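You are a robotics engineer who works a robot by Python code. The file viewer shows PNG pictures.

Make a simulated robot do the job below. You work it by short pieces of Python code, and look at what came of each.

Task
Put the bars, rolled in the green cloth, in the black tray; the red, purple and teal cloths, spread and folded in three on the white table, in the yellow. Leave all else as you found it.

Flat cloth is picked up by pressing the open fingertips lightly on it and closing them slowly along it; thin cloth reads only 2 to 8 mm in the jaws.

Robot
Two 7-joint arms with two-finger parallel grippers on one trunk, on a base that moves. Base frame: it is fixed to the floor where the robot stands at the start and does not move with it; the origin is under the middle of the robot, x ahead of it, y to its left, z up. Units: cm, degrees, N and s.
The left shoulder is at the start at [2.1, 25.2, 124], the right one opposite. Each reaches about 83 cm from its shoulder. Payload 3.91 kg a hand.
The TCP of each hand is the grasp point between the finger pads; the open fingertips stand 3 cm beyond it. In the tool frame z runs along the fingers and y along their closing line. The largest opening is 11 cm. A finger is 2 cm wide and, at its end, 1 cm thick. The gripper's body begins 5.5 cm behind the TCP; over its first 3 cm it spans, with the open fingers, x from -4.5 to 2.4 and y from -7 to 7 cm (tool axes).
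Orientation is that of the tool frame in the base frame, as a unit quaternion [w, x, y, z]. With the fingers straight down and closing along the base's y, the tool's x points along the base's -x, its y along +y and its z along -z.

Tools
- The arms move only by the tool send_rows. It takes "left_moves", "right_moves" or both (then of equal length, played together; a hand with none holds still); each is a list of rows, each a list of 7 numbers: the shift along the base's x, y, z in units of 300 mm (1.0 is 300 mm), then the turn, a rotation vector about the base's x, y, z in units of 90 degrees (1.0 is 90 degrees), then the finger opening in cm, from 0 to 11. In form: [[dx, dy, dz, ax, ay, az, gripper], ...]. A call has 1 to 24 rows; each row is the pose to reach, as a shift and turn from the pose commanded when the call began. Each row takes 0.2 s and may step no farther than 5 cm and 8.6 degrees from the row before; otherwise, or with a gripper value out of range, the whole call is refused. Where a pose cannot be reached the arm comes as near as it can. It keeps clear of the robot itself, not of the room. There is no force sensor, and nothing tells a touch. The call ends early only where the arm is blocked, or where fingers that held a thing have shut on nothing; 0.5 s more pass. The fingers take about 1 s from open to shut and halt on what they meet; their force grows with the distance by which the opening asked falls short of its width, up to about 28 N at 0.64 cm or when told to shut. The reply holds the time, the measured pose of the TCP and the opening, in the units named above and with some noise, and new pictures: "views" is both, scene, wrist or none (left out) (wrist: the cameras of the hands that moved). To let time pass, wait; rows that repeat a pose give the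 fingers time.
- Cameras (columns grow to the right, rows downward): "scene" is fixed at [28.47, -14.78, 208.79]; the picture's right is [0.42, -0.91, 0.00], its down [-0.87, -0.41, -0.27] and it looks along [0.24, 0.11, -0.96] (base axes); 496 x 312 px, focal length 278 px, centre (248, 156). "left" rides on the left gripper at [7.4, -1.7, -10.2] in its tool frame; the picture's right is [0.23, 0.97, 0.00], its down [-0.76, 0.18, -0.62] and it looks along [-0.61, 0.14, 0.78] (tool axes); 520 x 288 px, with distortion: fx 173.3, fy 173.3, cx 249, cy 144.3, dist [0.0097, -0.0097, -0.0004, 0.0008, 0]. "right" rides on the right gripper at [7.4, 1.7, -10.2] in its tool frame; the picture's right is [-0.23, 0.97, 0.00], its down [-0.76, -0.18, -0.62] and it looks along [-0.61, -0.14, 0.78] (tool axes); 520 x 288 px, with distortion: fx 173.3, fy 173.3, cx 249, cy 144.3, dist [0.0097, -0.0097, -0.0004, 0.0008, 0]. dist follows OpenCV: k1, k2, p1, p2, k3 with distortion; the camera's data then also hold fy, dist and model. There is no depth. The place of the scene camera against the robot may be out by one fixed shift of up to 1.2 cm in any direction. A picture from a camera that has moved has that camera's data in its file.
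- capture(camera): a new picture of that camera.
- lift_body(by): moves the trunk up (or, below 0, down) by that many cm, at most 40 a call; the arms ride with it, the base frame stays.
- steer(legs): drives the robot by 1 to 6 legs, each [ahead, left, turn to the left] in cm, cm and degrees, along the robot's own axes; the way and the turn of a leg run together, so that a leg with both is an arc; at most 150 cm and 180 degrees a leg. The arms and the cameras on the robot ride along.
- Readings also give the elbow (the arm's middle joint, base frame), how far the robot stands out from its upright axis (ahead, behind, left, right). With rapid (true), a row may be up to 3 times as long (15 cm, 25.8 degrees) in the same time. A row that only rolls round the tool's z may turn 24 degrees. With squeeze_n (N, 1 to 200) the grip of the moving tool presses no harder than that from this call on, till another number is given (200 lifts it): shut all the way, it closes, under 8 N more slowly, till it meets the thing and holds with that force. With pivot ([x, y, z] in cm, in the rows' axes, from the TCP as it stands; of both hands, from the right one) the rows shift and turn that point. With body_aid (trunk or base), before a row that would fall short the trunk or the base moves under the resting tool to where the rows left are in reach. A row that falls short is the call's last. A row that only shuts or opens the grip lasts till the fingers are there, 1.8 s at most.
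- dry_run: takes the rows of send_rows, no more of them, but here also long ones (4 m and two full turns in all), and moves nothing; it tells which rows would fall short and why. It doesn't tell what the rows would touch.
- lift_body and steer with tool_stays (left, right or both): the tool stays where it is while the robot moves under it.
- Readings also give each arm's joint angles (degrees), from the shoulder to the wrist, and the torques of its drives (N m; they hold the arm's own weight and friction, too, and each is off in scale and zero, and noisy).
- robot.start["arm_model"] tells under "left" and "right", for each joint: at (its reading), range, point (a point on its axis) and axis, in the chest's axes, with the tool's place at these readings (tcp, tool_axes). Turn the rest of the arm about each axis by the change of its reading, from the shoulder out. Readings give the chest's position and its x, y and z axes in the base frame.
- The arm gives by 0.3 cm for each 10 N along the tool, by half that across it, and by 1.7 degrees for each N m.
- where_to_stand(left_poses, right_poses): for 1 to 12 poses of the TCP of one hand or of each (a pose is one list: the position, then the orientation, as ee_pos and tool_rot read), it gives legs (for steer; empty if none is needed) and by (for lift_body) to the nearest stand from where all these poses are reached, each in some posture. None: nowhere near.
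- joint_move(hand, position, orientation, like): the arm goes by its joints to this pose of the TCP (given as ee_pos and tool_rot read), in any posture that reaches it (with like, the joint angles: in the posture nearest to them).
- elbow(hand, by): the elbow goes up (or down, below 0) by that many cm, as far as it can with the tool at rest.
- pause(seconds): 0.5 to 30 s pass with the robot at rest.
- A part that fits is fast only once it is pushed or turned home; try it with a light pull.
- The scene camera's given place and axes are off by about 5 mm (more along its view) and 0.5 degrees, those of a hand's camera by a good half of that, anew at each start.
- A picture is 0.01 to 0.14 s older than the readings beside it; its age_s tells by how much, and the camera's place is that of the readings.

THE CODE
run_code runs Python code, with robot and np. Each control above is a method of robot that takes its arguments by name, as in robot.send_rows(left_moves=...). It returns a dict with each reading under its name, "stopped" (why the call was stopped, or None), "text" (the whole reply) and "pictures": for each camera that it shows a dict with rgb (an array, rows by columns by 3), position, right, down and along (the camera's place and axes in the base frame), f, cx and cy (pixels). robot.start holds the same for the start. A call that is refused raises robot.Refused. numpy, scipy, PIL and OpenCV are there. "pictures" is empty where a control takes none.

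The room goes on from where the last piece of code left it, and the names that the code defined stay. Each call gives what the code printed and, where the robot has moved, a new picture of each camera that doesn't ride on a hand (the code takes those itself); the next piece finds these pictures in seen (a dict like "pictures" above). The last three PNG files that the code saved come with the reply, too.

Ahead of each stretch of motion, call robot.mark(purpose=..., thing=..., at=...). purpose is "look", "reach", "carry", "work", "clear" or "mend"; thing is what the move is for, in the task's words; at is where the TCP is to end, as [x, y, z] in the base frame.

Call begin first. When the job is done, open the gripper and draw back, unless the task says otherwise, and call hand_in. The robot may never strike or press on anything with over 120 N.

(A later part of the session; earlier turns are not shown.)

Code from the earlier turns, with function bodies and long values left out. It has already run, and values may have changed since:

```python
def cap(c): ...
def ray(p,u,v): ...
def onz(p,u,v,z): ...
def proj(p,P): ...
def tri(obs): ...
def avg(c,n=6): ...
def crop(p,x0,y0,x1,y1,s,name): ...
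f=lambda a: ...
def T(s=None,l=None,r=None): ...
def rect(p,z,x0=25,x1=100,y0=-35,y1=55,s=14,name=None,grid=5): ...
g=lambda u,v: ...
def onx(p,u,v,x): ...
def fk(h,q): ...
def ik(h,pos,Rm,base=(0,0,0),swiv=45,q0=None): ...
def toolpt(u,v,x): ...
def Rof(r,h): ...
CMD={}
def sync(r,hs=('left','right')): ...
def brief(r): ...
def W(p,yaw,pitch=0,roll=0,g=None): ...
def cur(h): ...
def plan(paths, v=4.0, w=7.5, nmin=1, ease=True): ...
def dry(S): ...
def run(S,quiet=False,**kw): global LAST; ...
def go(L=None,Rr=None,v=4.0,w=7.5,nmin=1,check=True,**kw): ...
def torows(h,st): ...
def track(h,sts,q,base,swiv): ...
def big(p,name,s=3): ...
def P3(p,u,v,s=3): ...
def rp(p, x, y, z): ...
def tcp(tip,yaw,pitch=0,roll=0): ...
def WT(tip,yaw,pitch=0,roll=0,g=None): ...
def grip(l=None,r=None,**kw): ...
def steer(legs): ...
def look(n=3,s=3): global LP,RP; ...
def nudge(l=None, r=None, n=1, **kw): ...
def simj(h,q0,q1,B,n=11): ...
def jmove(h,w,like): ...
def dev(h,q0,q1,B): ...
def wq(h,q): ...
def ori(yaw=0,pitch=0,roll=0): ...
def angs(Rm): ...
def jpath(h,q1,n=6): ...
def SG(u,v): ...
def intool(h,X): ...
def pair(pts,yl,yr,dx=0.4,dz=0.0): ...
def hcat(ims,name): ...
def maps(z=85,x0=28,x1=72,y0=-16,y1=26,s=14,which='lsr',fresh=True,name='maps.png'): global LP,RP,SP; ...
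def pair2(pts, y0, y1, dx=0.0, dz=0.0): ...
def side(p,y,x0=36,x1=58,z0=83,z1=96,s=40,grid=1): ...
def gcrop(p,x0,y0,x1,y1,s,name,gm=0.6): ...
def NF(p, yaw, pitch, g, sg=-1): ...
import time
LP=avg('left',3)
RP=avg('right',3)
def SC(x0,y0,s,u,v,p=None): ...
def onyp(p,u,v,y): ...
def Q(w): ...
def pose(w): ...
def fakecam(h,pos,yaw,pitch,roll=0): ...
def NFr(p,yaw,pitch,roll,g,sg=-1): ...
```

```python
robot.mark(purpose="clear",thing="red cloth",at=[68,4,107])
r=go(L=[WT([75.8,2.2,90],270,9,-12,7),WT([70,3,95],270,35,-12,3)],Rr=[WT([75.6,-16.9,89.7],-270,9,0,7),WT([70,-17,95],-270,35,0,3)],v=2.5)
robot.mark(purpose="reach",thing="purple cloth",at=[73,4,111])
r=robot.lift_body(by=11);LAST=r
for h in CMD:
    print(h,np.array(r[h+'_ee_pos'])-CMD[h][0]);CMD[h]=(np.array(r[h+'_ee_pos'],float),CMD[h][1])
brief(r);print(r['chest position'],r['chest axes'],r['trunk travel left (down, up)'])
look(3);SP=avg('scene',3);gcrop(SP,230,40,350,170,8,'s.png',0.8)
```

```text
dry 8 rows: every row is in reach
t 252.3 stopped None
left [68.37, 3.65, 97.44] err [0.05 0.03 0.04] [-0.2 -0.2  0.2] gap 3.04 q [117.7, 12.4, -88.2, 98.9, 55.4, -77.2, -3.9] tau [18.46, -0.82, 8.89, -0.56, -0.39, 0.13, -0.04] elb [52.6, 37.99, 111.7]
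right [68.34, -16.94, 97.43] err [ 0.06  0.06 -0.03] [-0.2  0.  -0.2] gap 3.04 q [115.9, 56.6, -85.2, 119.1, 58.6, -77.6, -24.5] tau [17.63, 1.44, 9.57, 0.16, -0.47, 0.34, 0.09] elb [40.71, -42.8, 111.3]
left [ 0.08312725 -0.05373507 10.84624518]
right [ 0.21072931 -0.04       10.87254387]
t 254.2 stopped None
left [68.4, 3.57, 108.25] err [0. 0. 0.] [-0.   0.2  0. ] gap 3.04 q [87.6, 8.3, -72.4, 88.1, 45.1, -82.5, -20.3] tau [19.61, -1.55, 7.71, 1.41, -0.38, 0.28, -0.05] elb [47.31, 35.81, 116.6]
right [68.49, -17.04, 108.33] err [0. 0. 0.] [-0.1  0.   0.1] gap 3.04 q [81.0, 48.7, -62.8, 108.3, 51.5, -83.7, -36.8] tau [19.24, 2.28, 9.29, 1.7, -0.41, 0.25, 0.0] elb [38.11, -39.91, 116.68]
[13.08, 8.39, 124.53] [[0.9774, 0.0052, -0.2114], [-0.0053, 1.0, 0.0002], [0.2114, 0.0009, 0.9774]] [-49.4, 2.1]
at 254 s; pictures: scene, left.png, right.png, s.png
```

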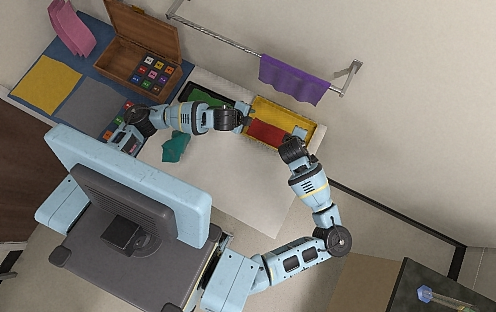

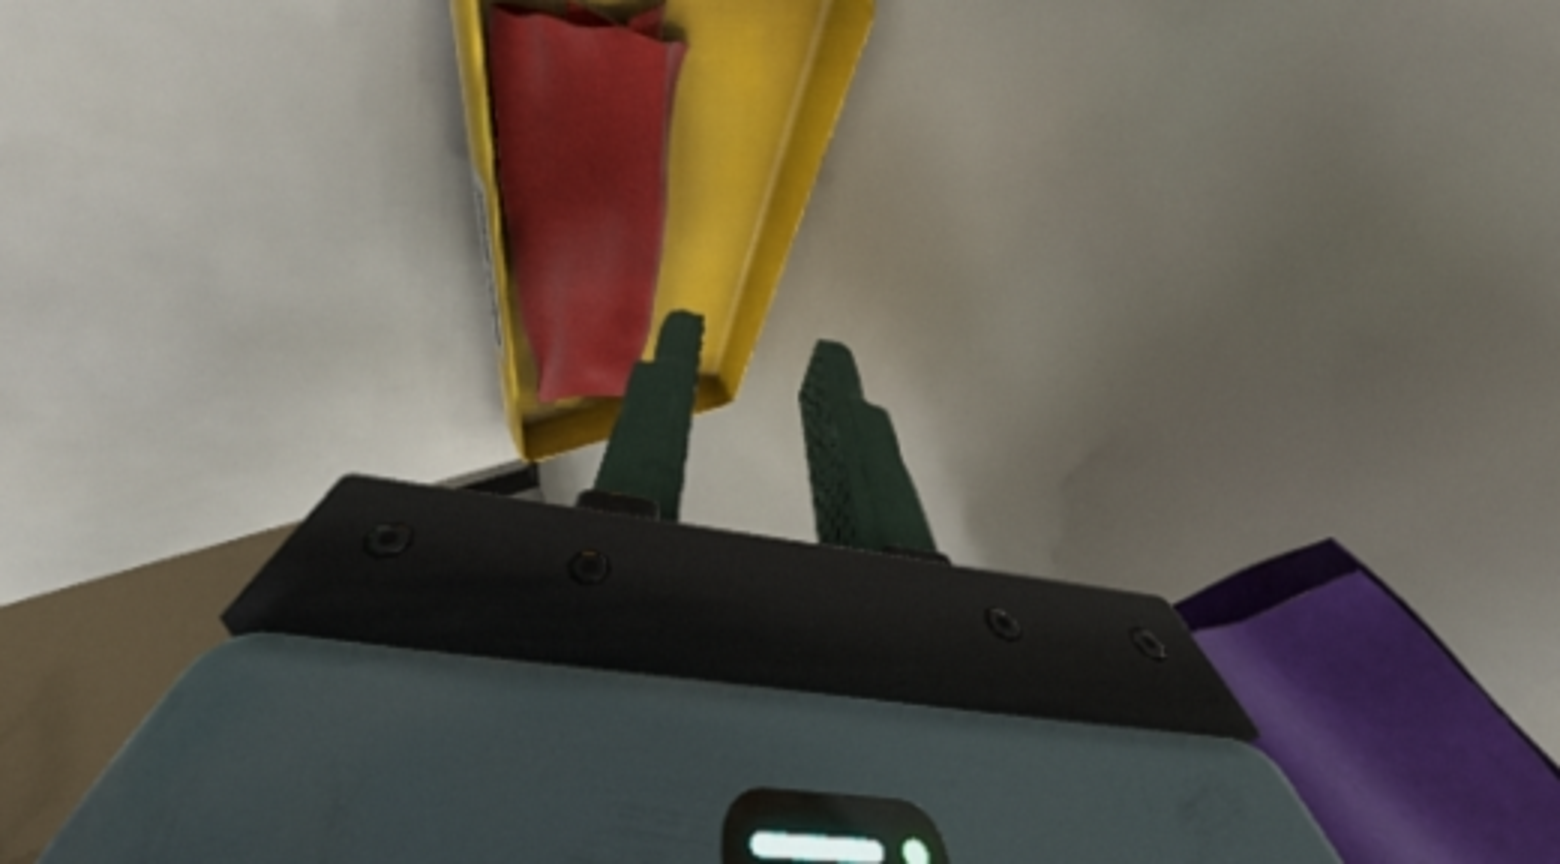

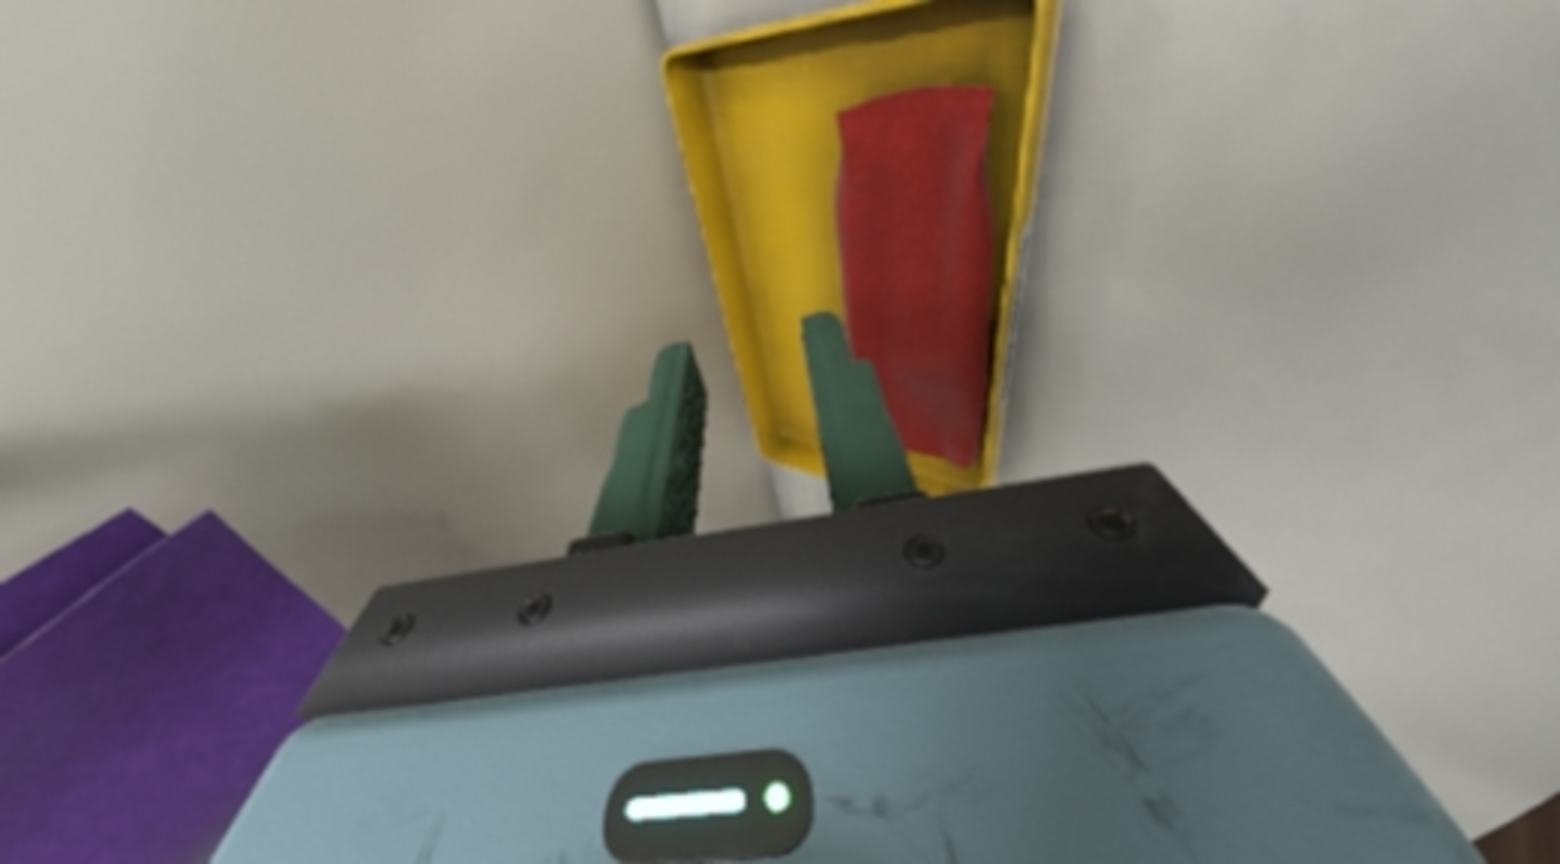

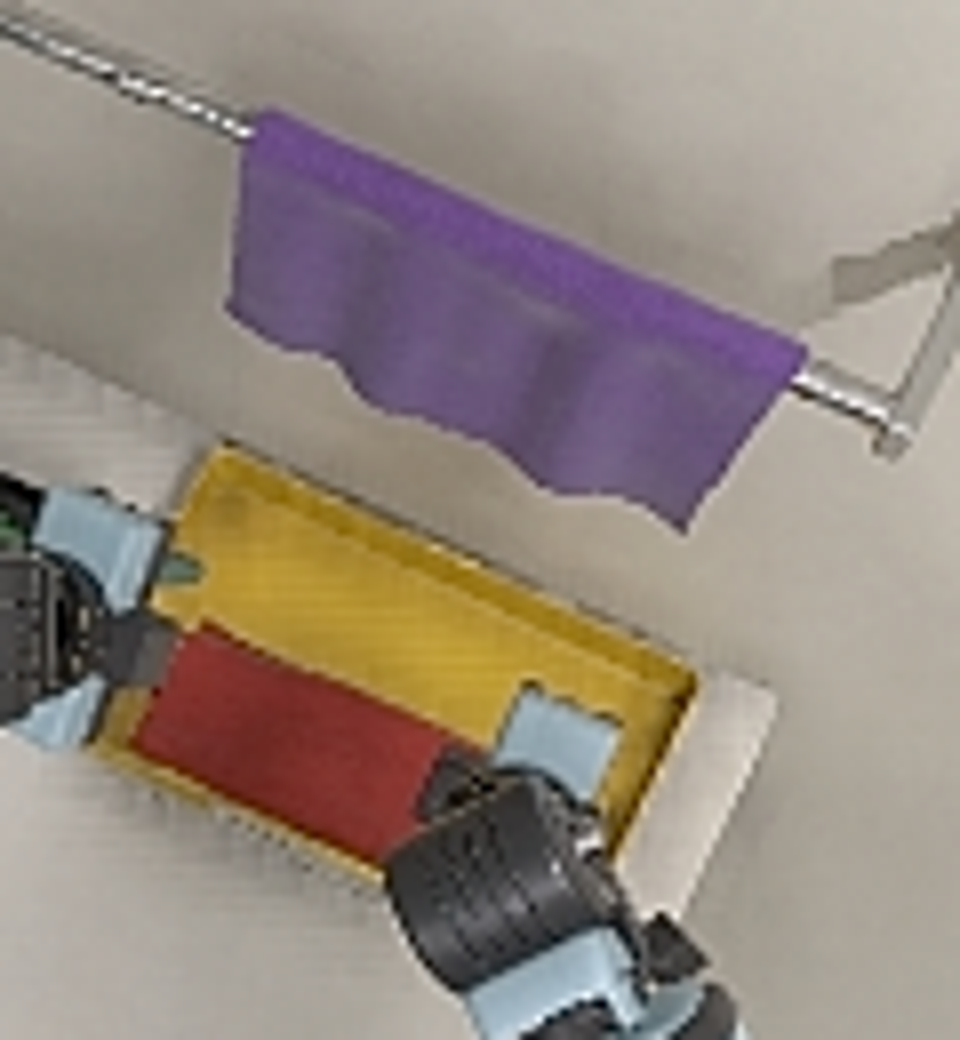

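```python
LA,RA=LP,RP
print('FL',tri([P3(LA,1360,572),SC(230,40,8,228,305)]))
print('FR',tri([P3(RA,210,511),SC(230,40,8,686,533)]))
for ro in (-10,-15,-20):
    L=[WT([72,3.6,109],269,85,ro),WT([75.5,4.2,114.5],268,135,ro),WT([80.9,3.6,119.5],268,135,ro)]
    Rr=[WT([71.5,-17,108.5],-271,85,0),WT([74.5,-17,113.5],-272,135,0),WT([80,-17,118.5],-272,135,0)]
    dry(plan({'left':L,'right':Rr}))
```

```text
FL (array([ 79.32,   4.78, 118.8 ]), [0.08, 0.08])
FR (array([ 78.55, -18.28, 117.04]), [0.04, 0.04])
dry 20 rows: every row is in reach
dry 20 rows: every row is in reach
dry 20 rows: every row is in reach
at 254 s; pictures: scene
```

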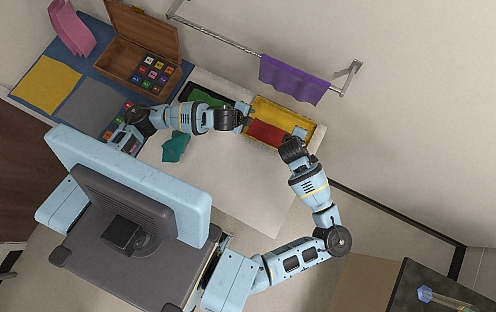

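```python
robot.mark(purpose="reach",thing="purple cloth",at=[73.5,4,112])
L=[WT([72,3.4,109],269,85,-10,3),WT([75.5,3.9,114],268,135,-10,3)]
Rr=[WT([71.5,-17,108.5],-271,85,0,3),WT([74.7,-17,113],-272,135,0,3)]
r=go(L=L,Rr=Rr)
look(3);LB,RB=LP,RP
```

```text
dry 14 rows: every row is in reach
t 257.5 stopped None
left [73.34, 4.53, 112.04] err [-0.07  0.11  0.13] [-0.1 -0.2 -0.1] gap 3.04 q [80.5, 2.0, -104.0, 61.8, -69.2, -81.4, 31.8] tau [19.7, -2.56, 6.85, 0.9, -0.39, -0.54, -0.06] elb [45.6, 32.0, 111.2]
right [72.4, -16.94, 111.02] err [-0.18  0.06  0.14] [ 0.1 -0.  -0. ] gap 3.04 q [53.7, 37.8, -63.0, 85.0, -95.0, -65.6, 46.3] tau [18.78, 4.7, 8.11, 3.99, -0.34, -0.27, 0.02] elb [34.79, -34.9, 104.21]
at 257 s; pictures: scene, left.png, right.png
```

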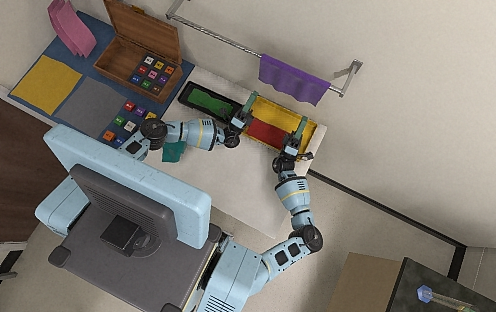

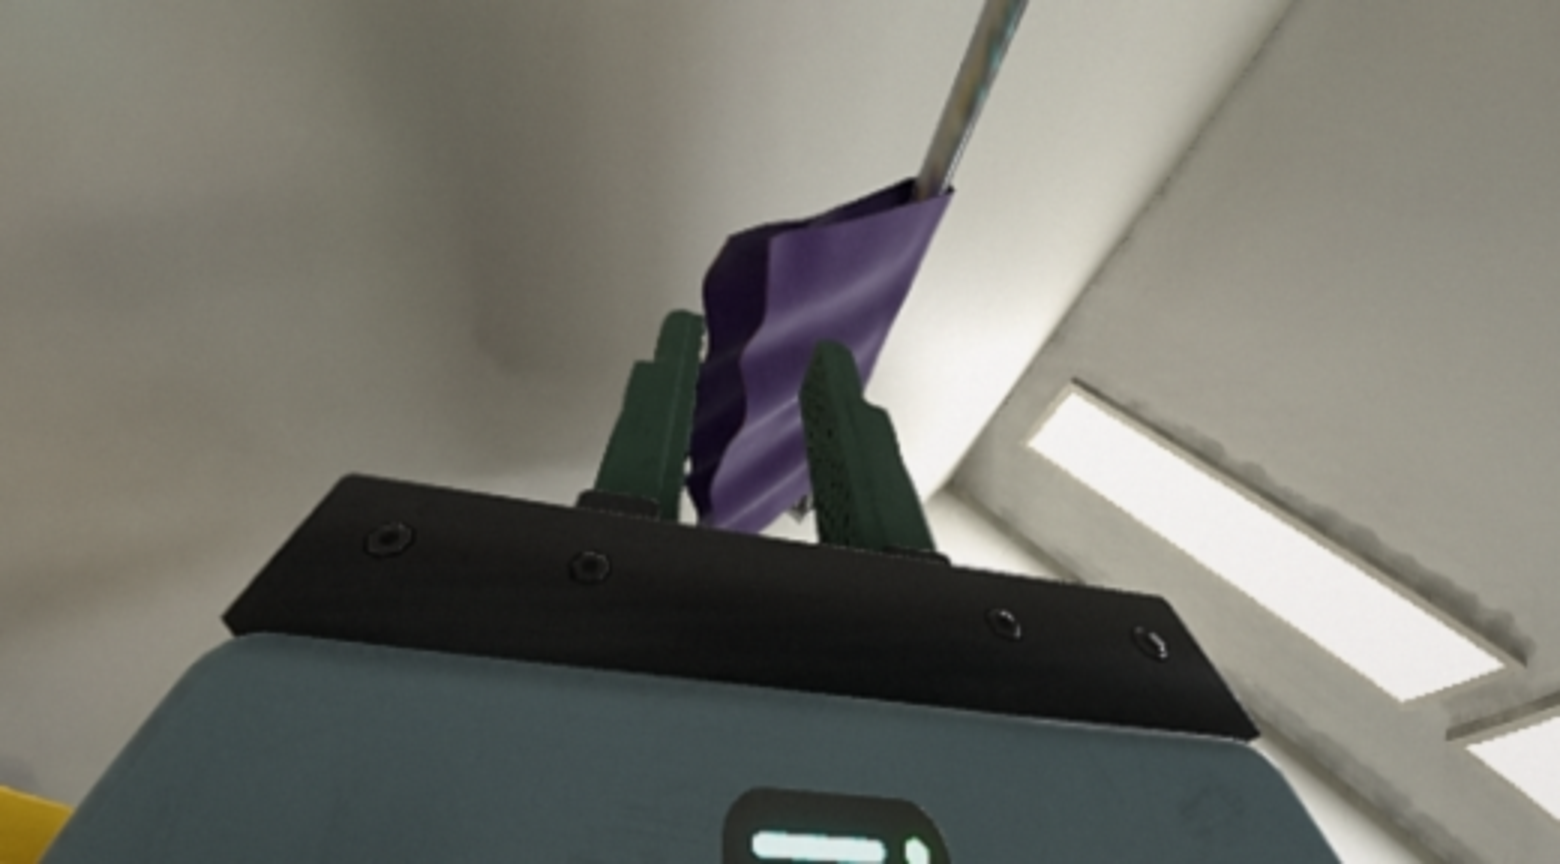

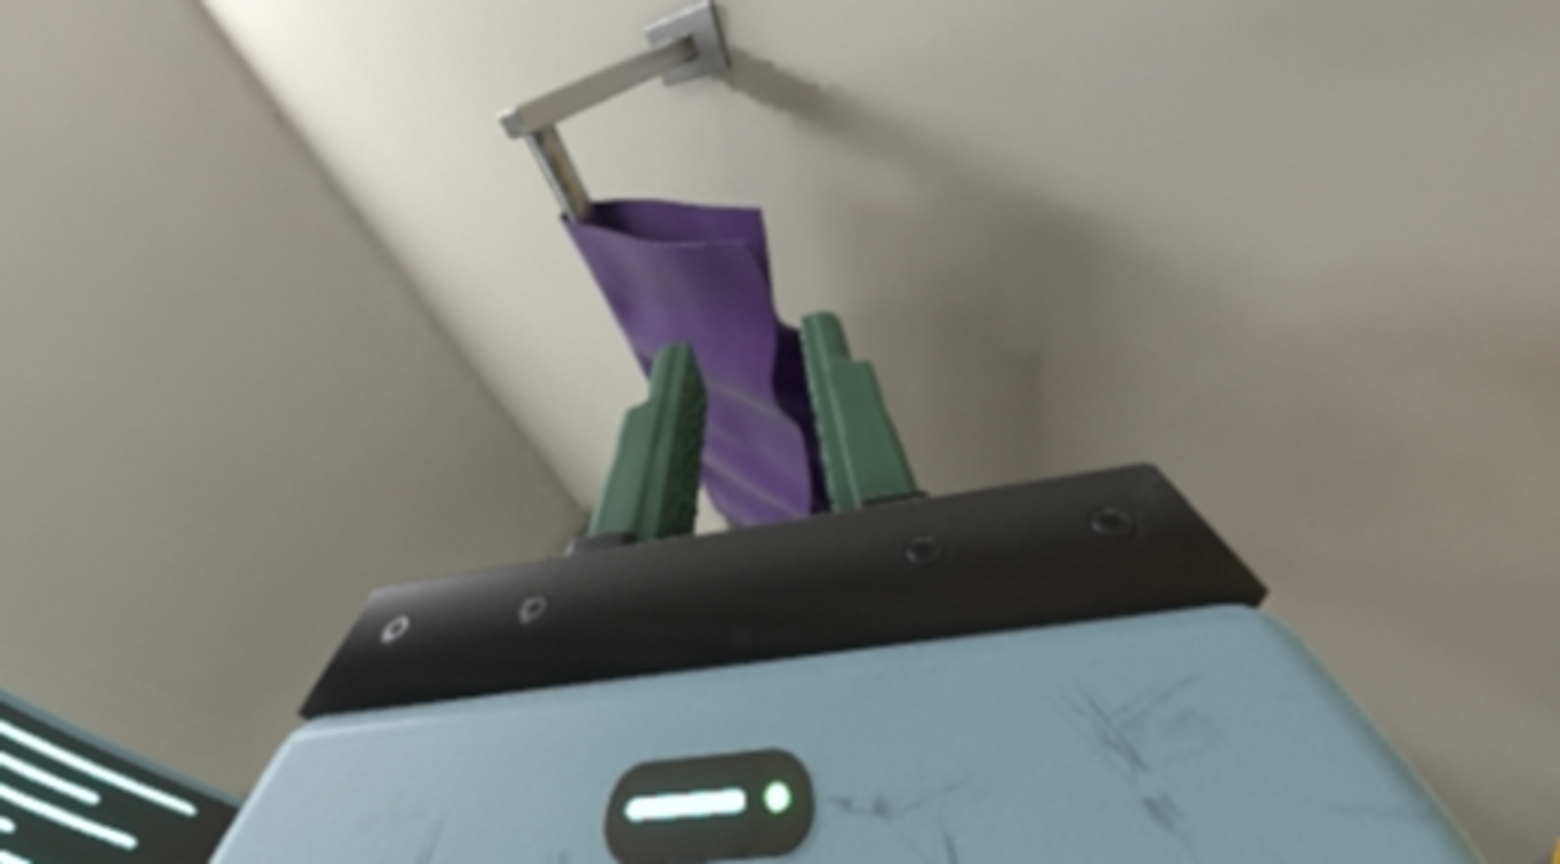

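```python
FL=tri([P3(LA,1360,572),P3(LB,770,237)]);BL=tri([P3(LA,1331,538),P3(LB,729,237)])
FR=tri([P3(RA,210,511),P3(RB,747,241)]);BR=tri([P3(RA,130,508),P3(RB,762,208)])
for n,X,h in(('FL',FL,'left'),('BL',BL,'left'),('FR',FR,'right'),('BR',BR,'right')): print(n,X,intool(h,X[0]))
def onzz(p,u,v,z): return onz(*P3(p,u,v),z).round(1)
print('front hem L',[onzz(LB,u,v,FL[0][2]) for u,v in((770,237),(768,280),(762,322),(745,352))])
print('back hem L',[onzz(LB,u,v,BL[0][2]) for u,v in((729,237),(712,262),(702,290),(705,330))])
print('front hem R',[onzz(RB,u,v,FR[0][2]) for u,v in((747,241),(762,268),(773,305),(775,340))])
print('back hem R',[onzz(RB,u,v,BR[0][2]) for u,v in((762,208),(767,250),(773,300),(798,330))])
```

```text
FL (array([ 79.26,   4.63, 118.74]), [0.09, 0.09]) [1.79 0.63 8.79]
BL (array([ 80.64,   4.1 , 118.11]), [0.14, 0.14]) [ 1.31 -0.77  9.41]
FR (array([ 79.  , -18.19, 117.09]), [0.03, 0.03]) [1.19 0.11 8.93]
BR (array([ 81.21, -18.54, 118.29]), [0.0, 0.0]) [ 1.57  0.81 11.34]
front hem L [array([ 79.3,   4.5, 118.7]), array([ 78.9,   3. , 118.7]), array([ 78.6,   1.2, 118.7]), array([ 79.1,  -0.8, 118.7])]
back hem L [array([ 80.6,   3.9, 118.1]), array([ 81.3,   2.5, 118.1]), array([ 81.6,   1. , 118.1]), array([ 81.1,  -0.7, 118.1])]
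front hem R [array([ 79. , -18.2, 117.1]), array([ 79.4, -17. , 117.1]), array([ 79.5, -15.4, 117.1]), array([ 79.1, -14. , 117.1])]
back hem R [array([ 81.2, -18.5, 118.3]), array([ 80.9, -17. , 118.3]), array([ 80.6, -14.9, 118.3]), array([ 81.6, -12.8, 118.3])]
at 257 s; pictures: none, as the robot has not moved
```

```python
robot.mark(purpose="reach",thing="purple cloth",at=[78.2,3.4,118.5])
L=[WT([77.0,3.4,116.9],268,135,-10,3),WT([79.0,3.1,119.1],268,135,-10,3),WT([80.2,2.9,120.5],268,135,-10,3)]
Rr=[WT([76.8,-16.9,115.8],-272,135,0,3),WT([78.95,-16.8,118.05],-272,135,0,3),WT([79.55,-16.8,119.65],-272,135,0,3)]
r=go(L=L,Rr=Rr,v=[1.6,1.2,0.8])
look(3)
hcat([gcrop(LP,195,60,325,185,7,None),gcrop(RP,180,55,310,180,7,None)],'c.png')
```

```text
dry 8 rows: every row is in reach
t 259.5 stopped None
left [78.12, 3.47, 118.55] err [0.01 0.05 0.14] [-0.1 -0.2 -0.2] gap 3.04 q [87.1, -1.8, -101.4, 53.6, -65.2, -73.5, 35.0] tau [21.68, -1.51, 6.31, 0.18, -0.38, -0.66, -0.04] elb [46.69, 29.8, 114.89]
right [77.29, -16.79, 117.63] err [-0.14  0.01  0.1 ] [ 0.2  0.2 -0.1] gap 3.04 q [61.7, 34.9, -59.9, 81.0, -90.9, -57.2, 45.0] tau [22.7, 3.93, 8.55, 3.78, -0.35, -0.28, 0.01] elb [38.1, -33.6, 106.6]
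at 260 s; pictures: scene, left.png, right.png, c.png
```

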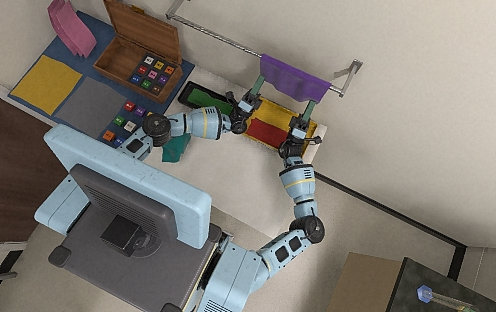

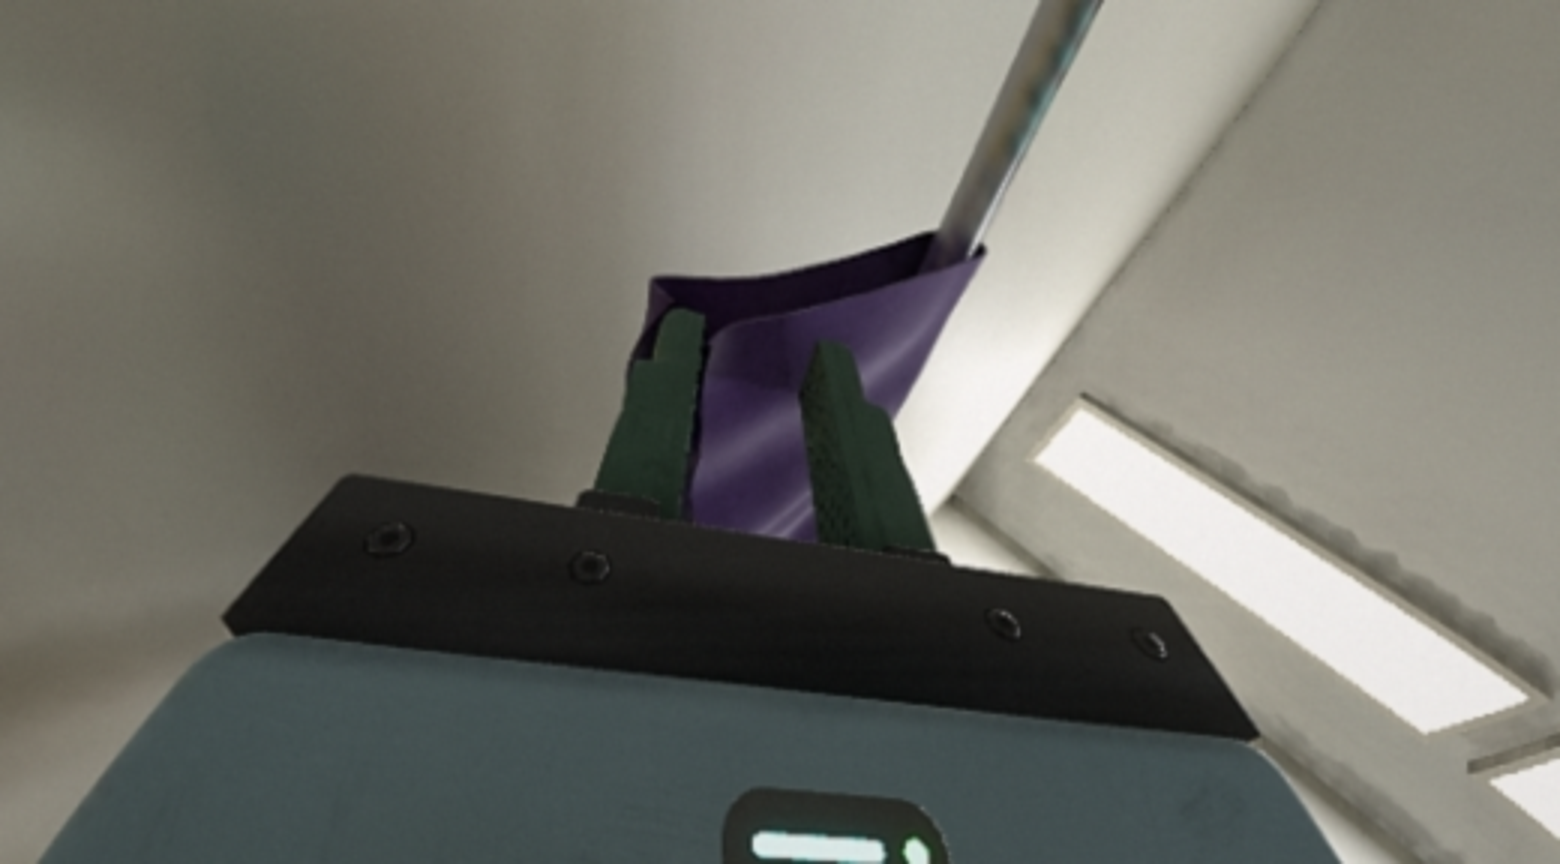

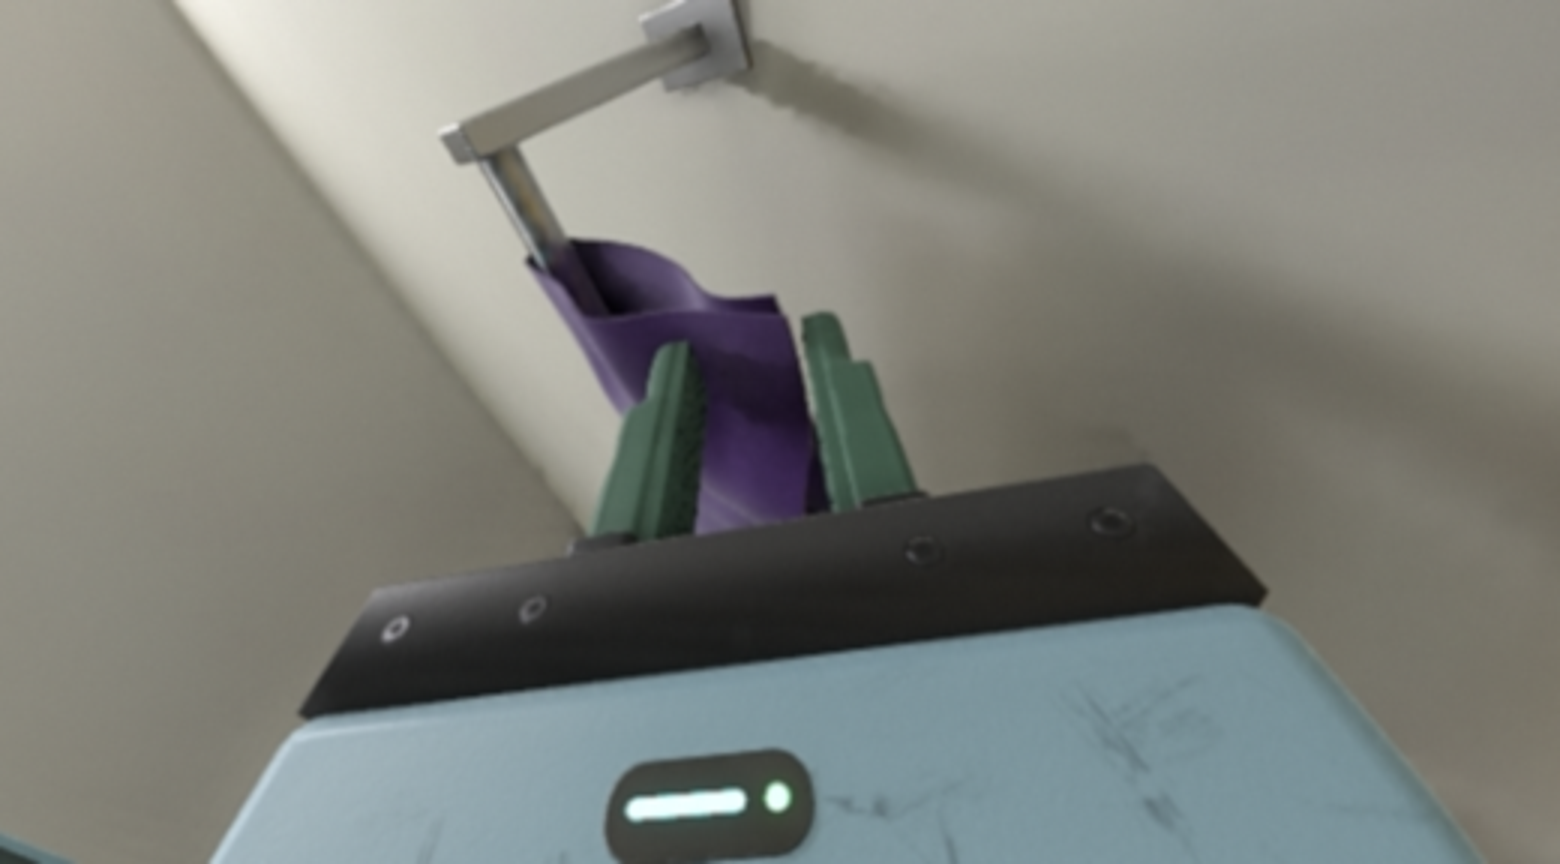

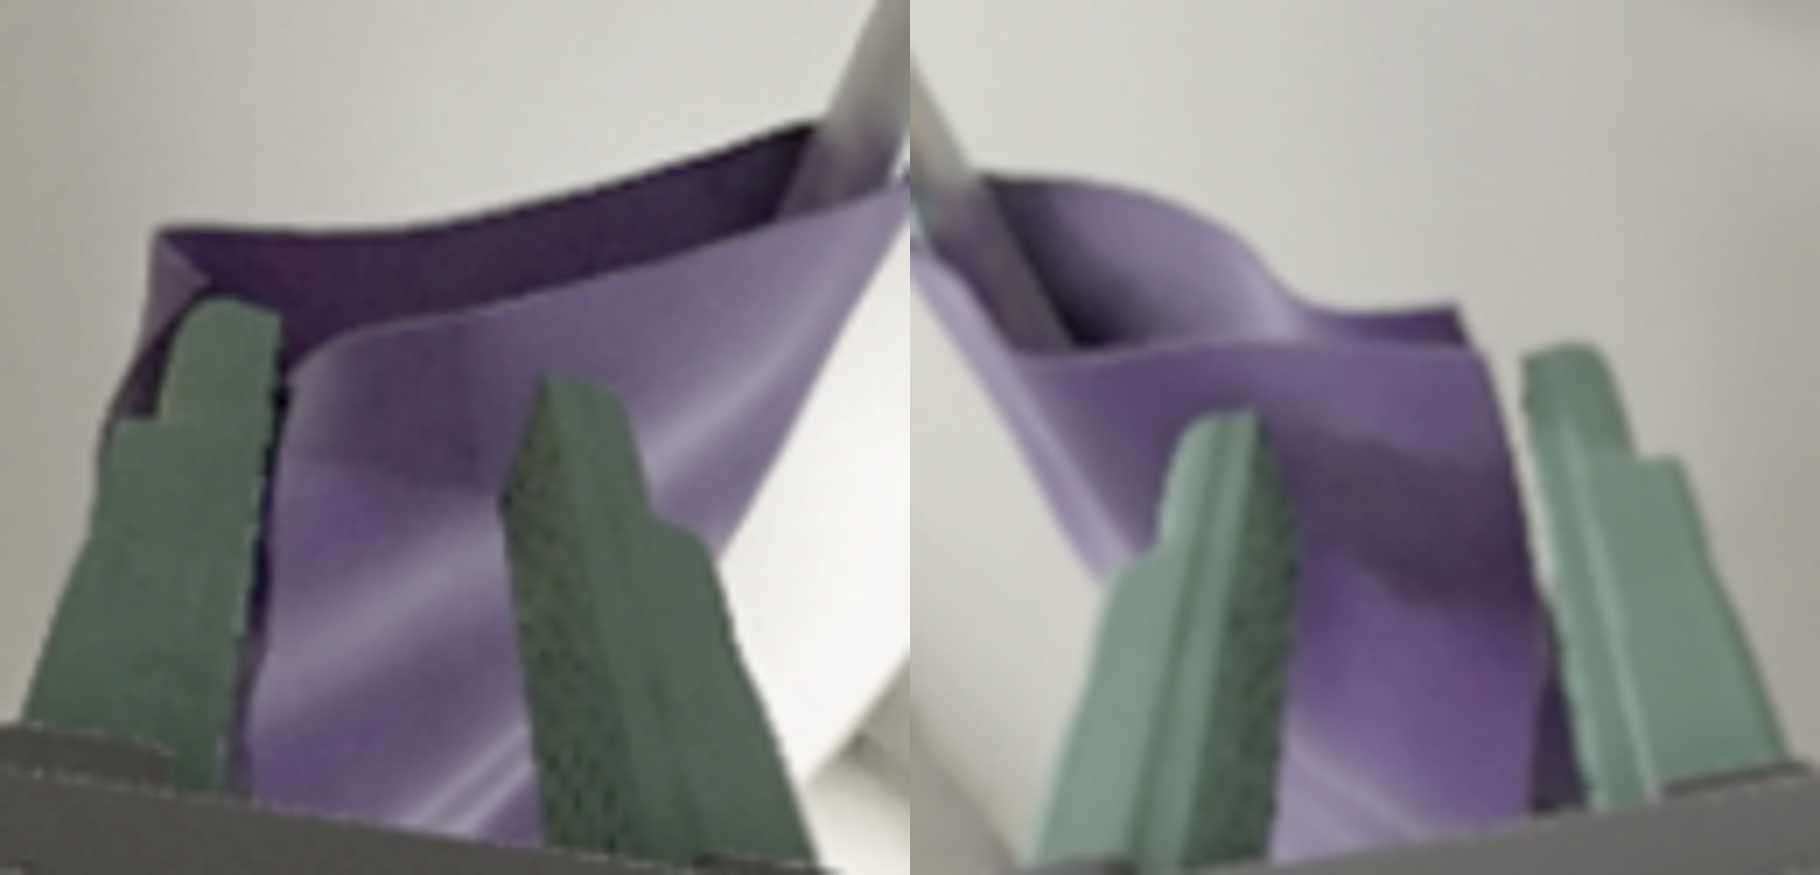

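```python
def ontx(h,p,u,v,xt):
    o,d=ray(*P3(p,u,v));Rm=CMD[h][1];o=Rm.T@(o-CMD[h][0]);d=Rm.T@d
    return (o+d*(xt-o[0])/d[0]).round(2)
for xt in (1.2,1.4,1.7,2.0): print(xt,'front',ontx('right',RP,786,318,xt),'back',ontx('right',RP,775,294,xt))
print('lower tip corner',ontx('right',RP,803,317,1.0))
for xt in (1.4,1.7): print('L front',ontx('left',LP,708,343,xt))
print('L lower tip',ontx('left',LP,704,316,1.0))
```

```text
1.2 front [1.2  1.21 2.38] back [1.2  0.98 4.05]
1.4 front [1.4  1.22 1.98] back [1.4  1.   3.59]
1.7 front [1.7  1.24 1.36] back [1.7  1.03 2.89]
2.0 front [2.   1.25 0.75] back [2.   1.06 2.2 ]
lower tip corner [1.   1.65 2.64]
L front [ 1.4  -1.15  0.78]
L front [ 1.7  -1.18  0.23]
L lower tip [ 1.   -1.32  2.93]
at 260 s; pictures: none, as the robot has not moved
```

```python
a=cur('left');b=cur('right');b2=b.copy();b2[:3]+=[-0.3,0,-0.95]
def wg(x,g,d=(0,0,0)): y=x.copy();y[6]=g;y[:3]+=d;return y
S={'left':np.array([wg(a,3),wg(a,2.6),wg(a,2),wg(a,1.3),wg(a,0.6),wg(a,0),wg(a,0,(-.1,0,0))]),
   'right':np.array([(b+b2)/2,b2,wg(b2,2.4,(0,0,.1)),wg(b2,1.6,(0,0,.2)),wg(b2,0.8,(0,0,.3)),wg(b2,0,(0,0,.35)),wg(b2,0,(-.1,0,.35))])}
r=run(S)
look(3)
```

```text
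t 266.6 stopped None
left [78.04, 3.44, 118.52] err [0.03 0.02 0.11] [-0.1 -0.2 -0.2] gap 0.21 q [86.9, -1.8, -101.4, 53.7, -65.2, -73.6, 34.9] tau [20.86, -1.48, 6.5, 0.05, -0.38, -0.69, -0.06] elb [46.69, 29.8, 114.89]
right [76.95, -16.76, 117.02] err [-0.08  0.04  0.09] [ 0.1  0.2 -0.1] gap 0.28 q [61.7, 35.4, -61.4, 81.2, -90.6, -58.7, 45.1] tau [21.56, 4.2, 8.81, 4.15, -0.47, -0.37, 0.06] elb [37.89, -33.8, 106.72]
at 267 s; pictures: scene, left.png, right.png
```

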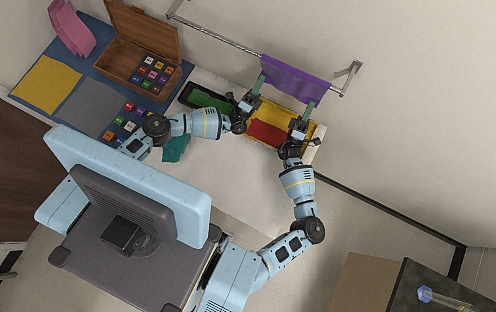

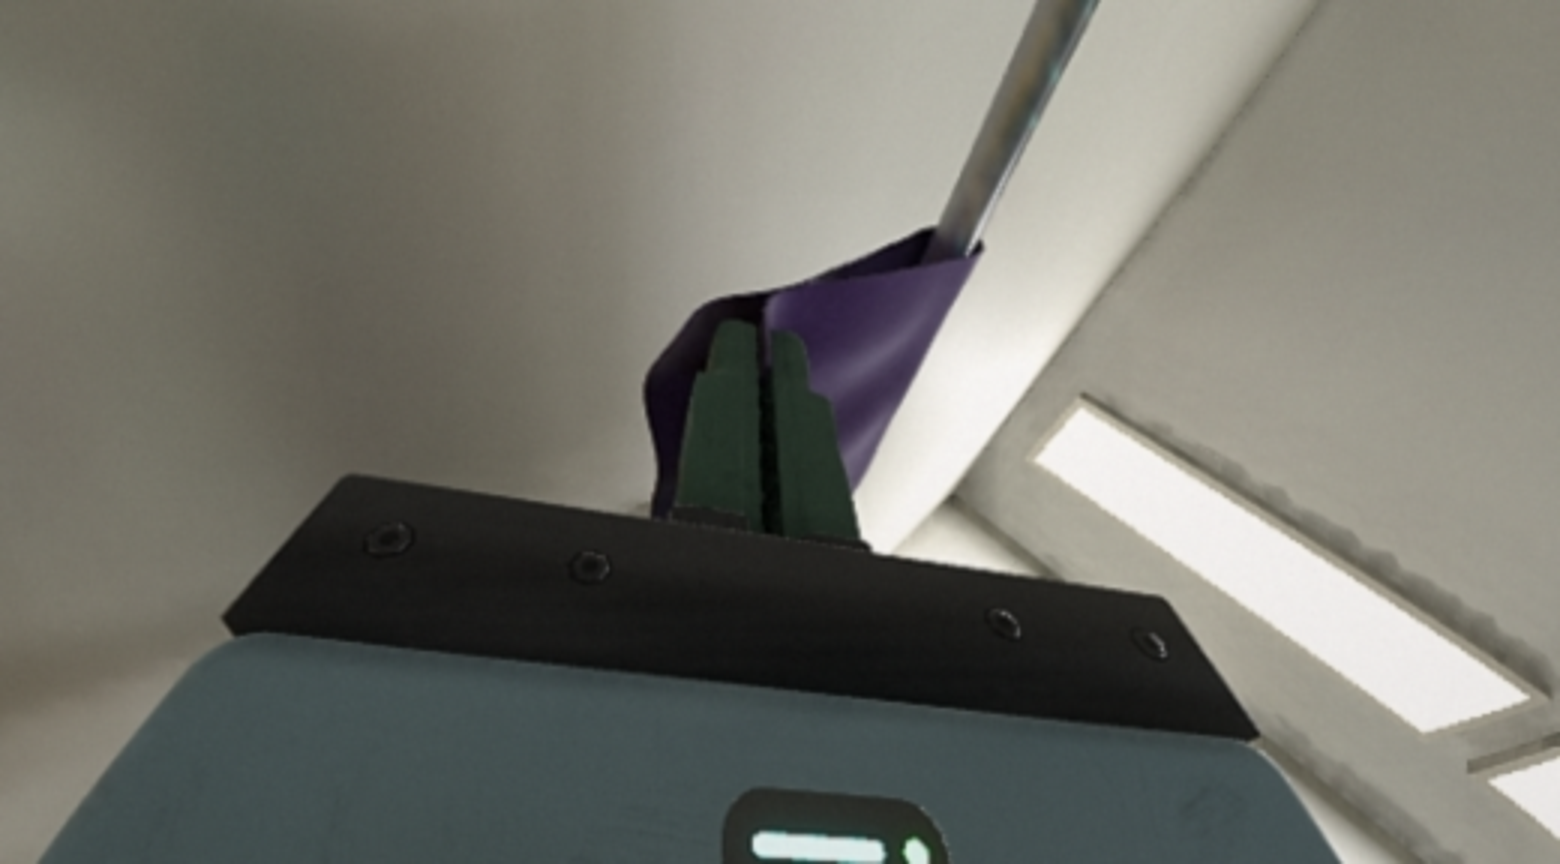

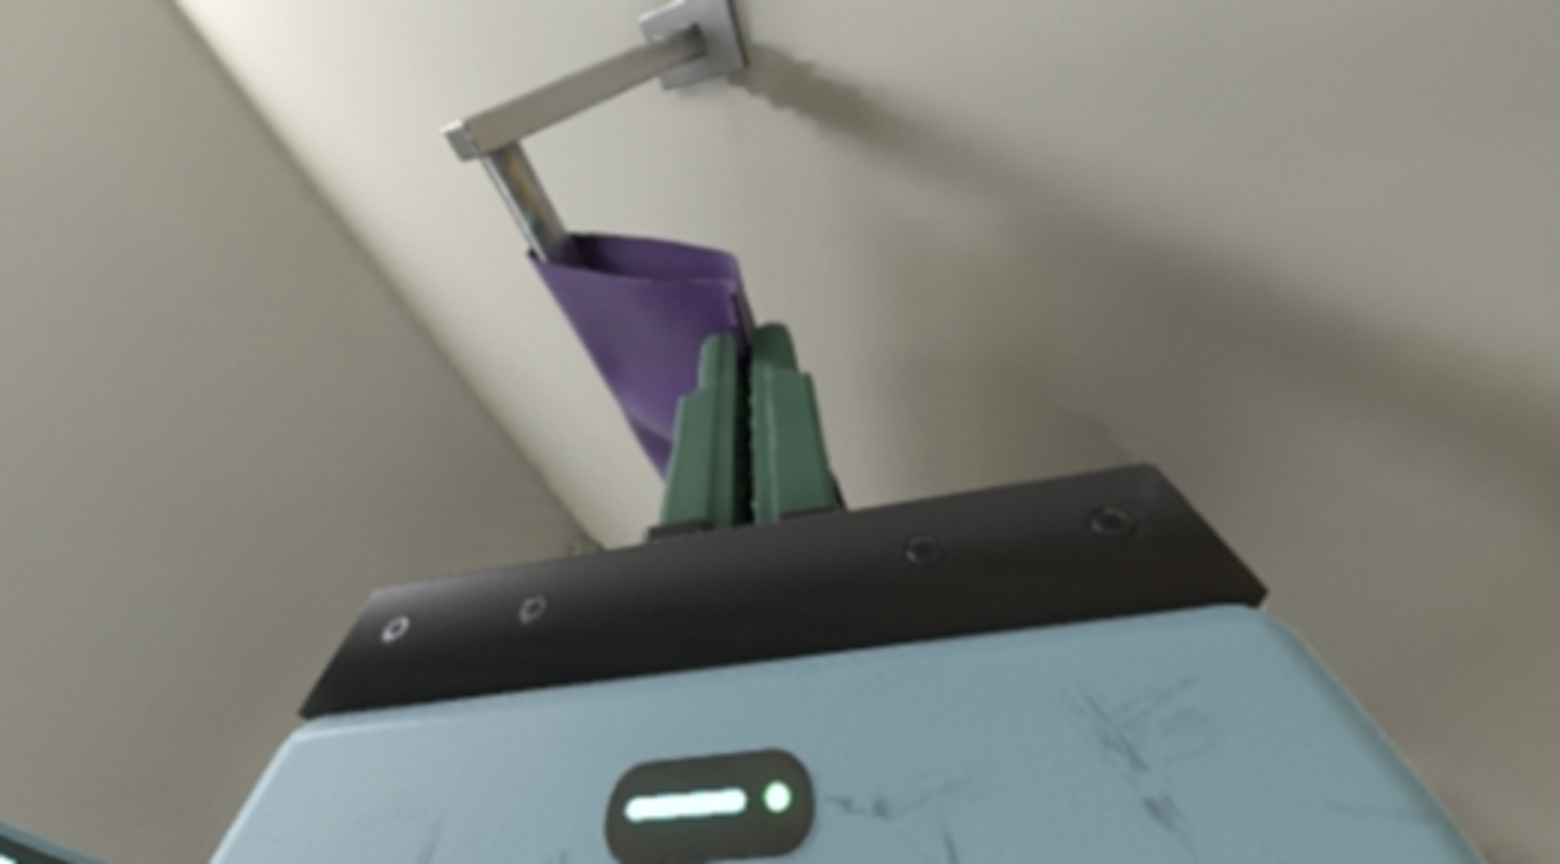

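```python
RP=avg('right',8);gcrop(RP,215,70,285,130,16,'r.png')
```

```text
at 267 s; pictures: r.png
```

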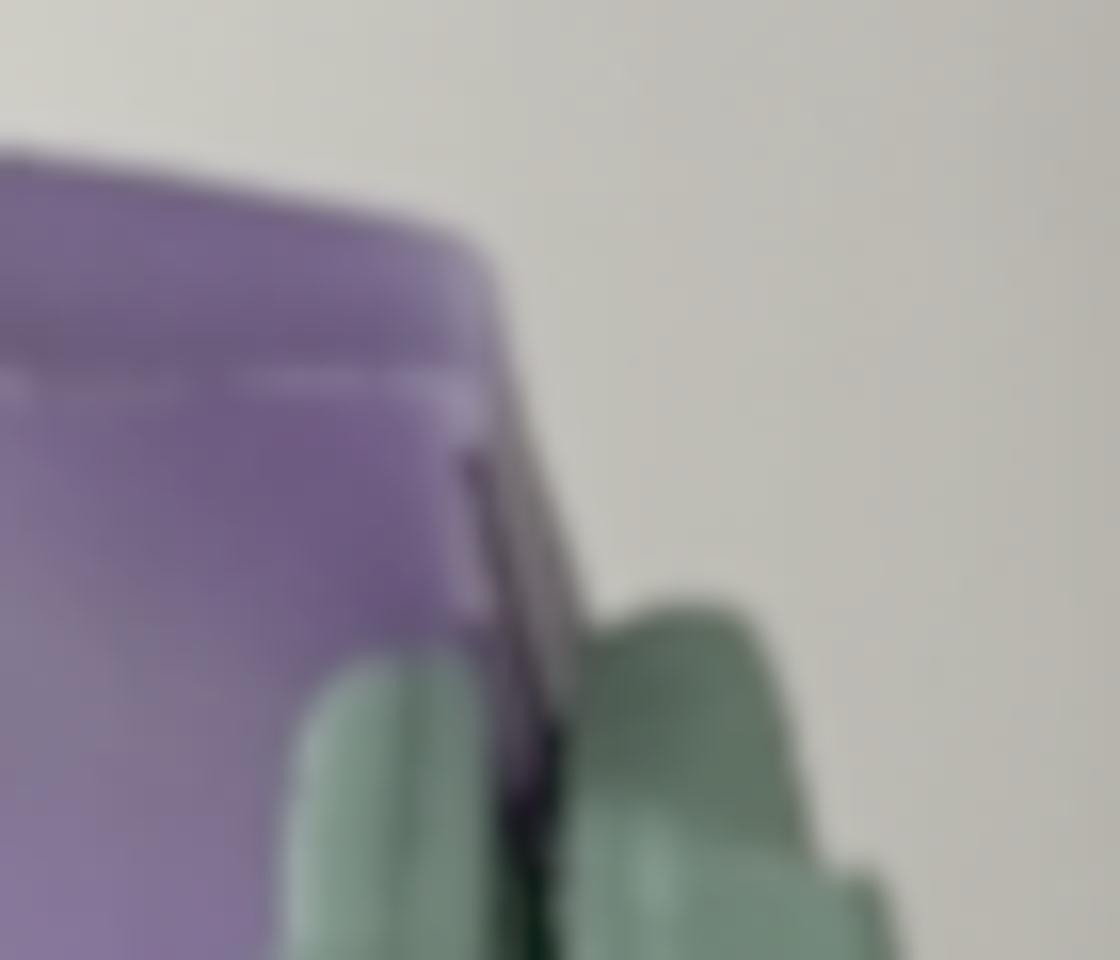

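```python
robot.mark(purpose="mend",thing="purple cloth",at=[76.2,-17.3,115.3])
def LC(c,yaw,pitch,roll,g):  # lower finger's inner tip edge at c (fingers pointing up and ahead)
    return NFr(c,yaw,pitch,roll,g,-1)
print(LC([79.0,-17.3,116.5],-272,135,0,2.4),cur('right'))
r=go(Rr=[LC([79.2,-16.9,118.3],-272,135,0,1.8),LC([79.1,-17.3,116.4],-272,135,0,2.6)],v=0.8,check=False)
time.sleep(0.7)
RP=avg('right',4);big(RP,'right.png',3)
for xt in (0.8,1.0,1.2): pass
```

```text
[  76.03015152  -17.3         115.22720779 -272.          135.
    0.            2.4       ] [  77.02867966  -16.8         116.92867966 -272.          135.
    0.            0.        ]
t 267.7 stopped None
left [78.06, 3.46, 118.5] err [0.05 0.04 0.09] [-0.1 -0.1 -0. ] gap 0.21 q [86.9, -1.8, -101.4, 53.7, -65.2, -73.6, 34.9] tau [21.65, -2.04, 6.28, 0.24, -0.43, -0.64, -0.01] elb [46.69, 29.8, 114.89]
right [75.88, -17.24, 115.29] err [-0.18  0.06  0.09] [-0.   0.2  0. ] gap 2.55 q [59.5, 36.5, -61.8, 82.0, -92.0, -60.4, 46.1] tau [21.42, 3.06, 8.32, 3.59, -0.49, -0.38, 0.09] elb [37.01, -34.3, 106.0]
at 269 s; pictures: scene, right.png
```

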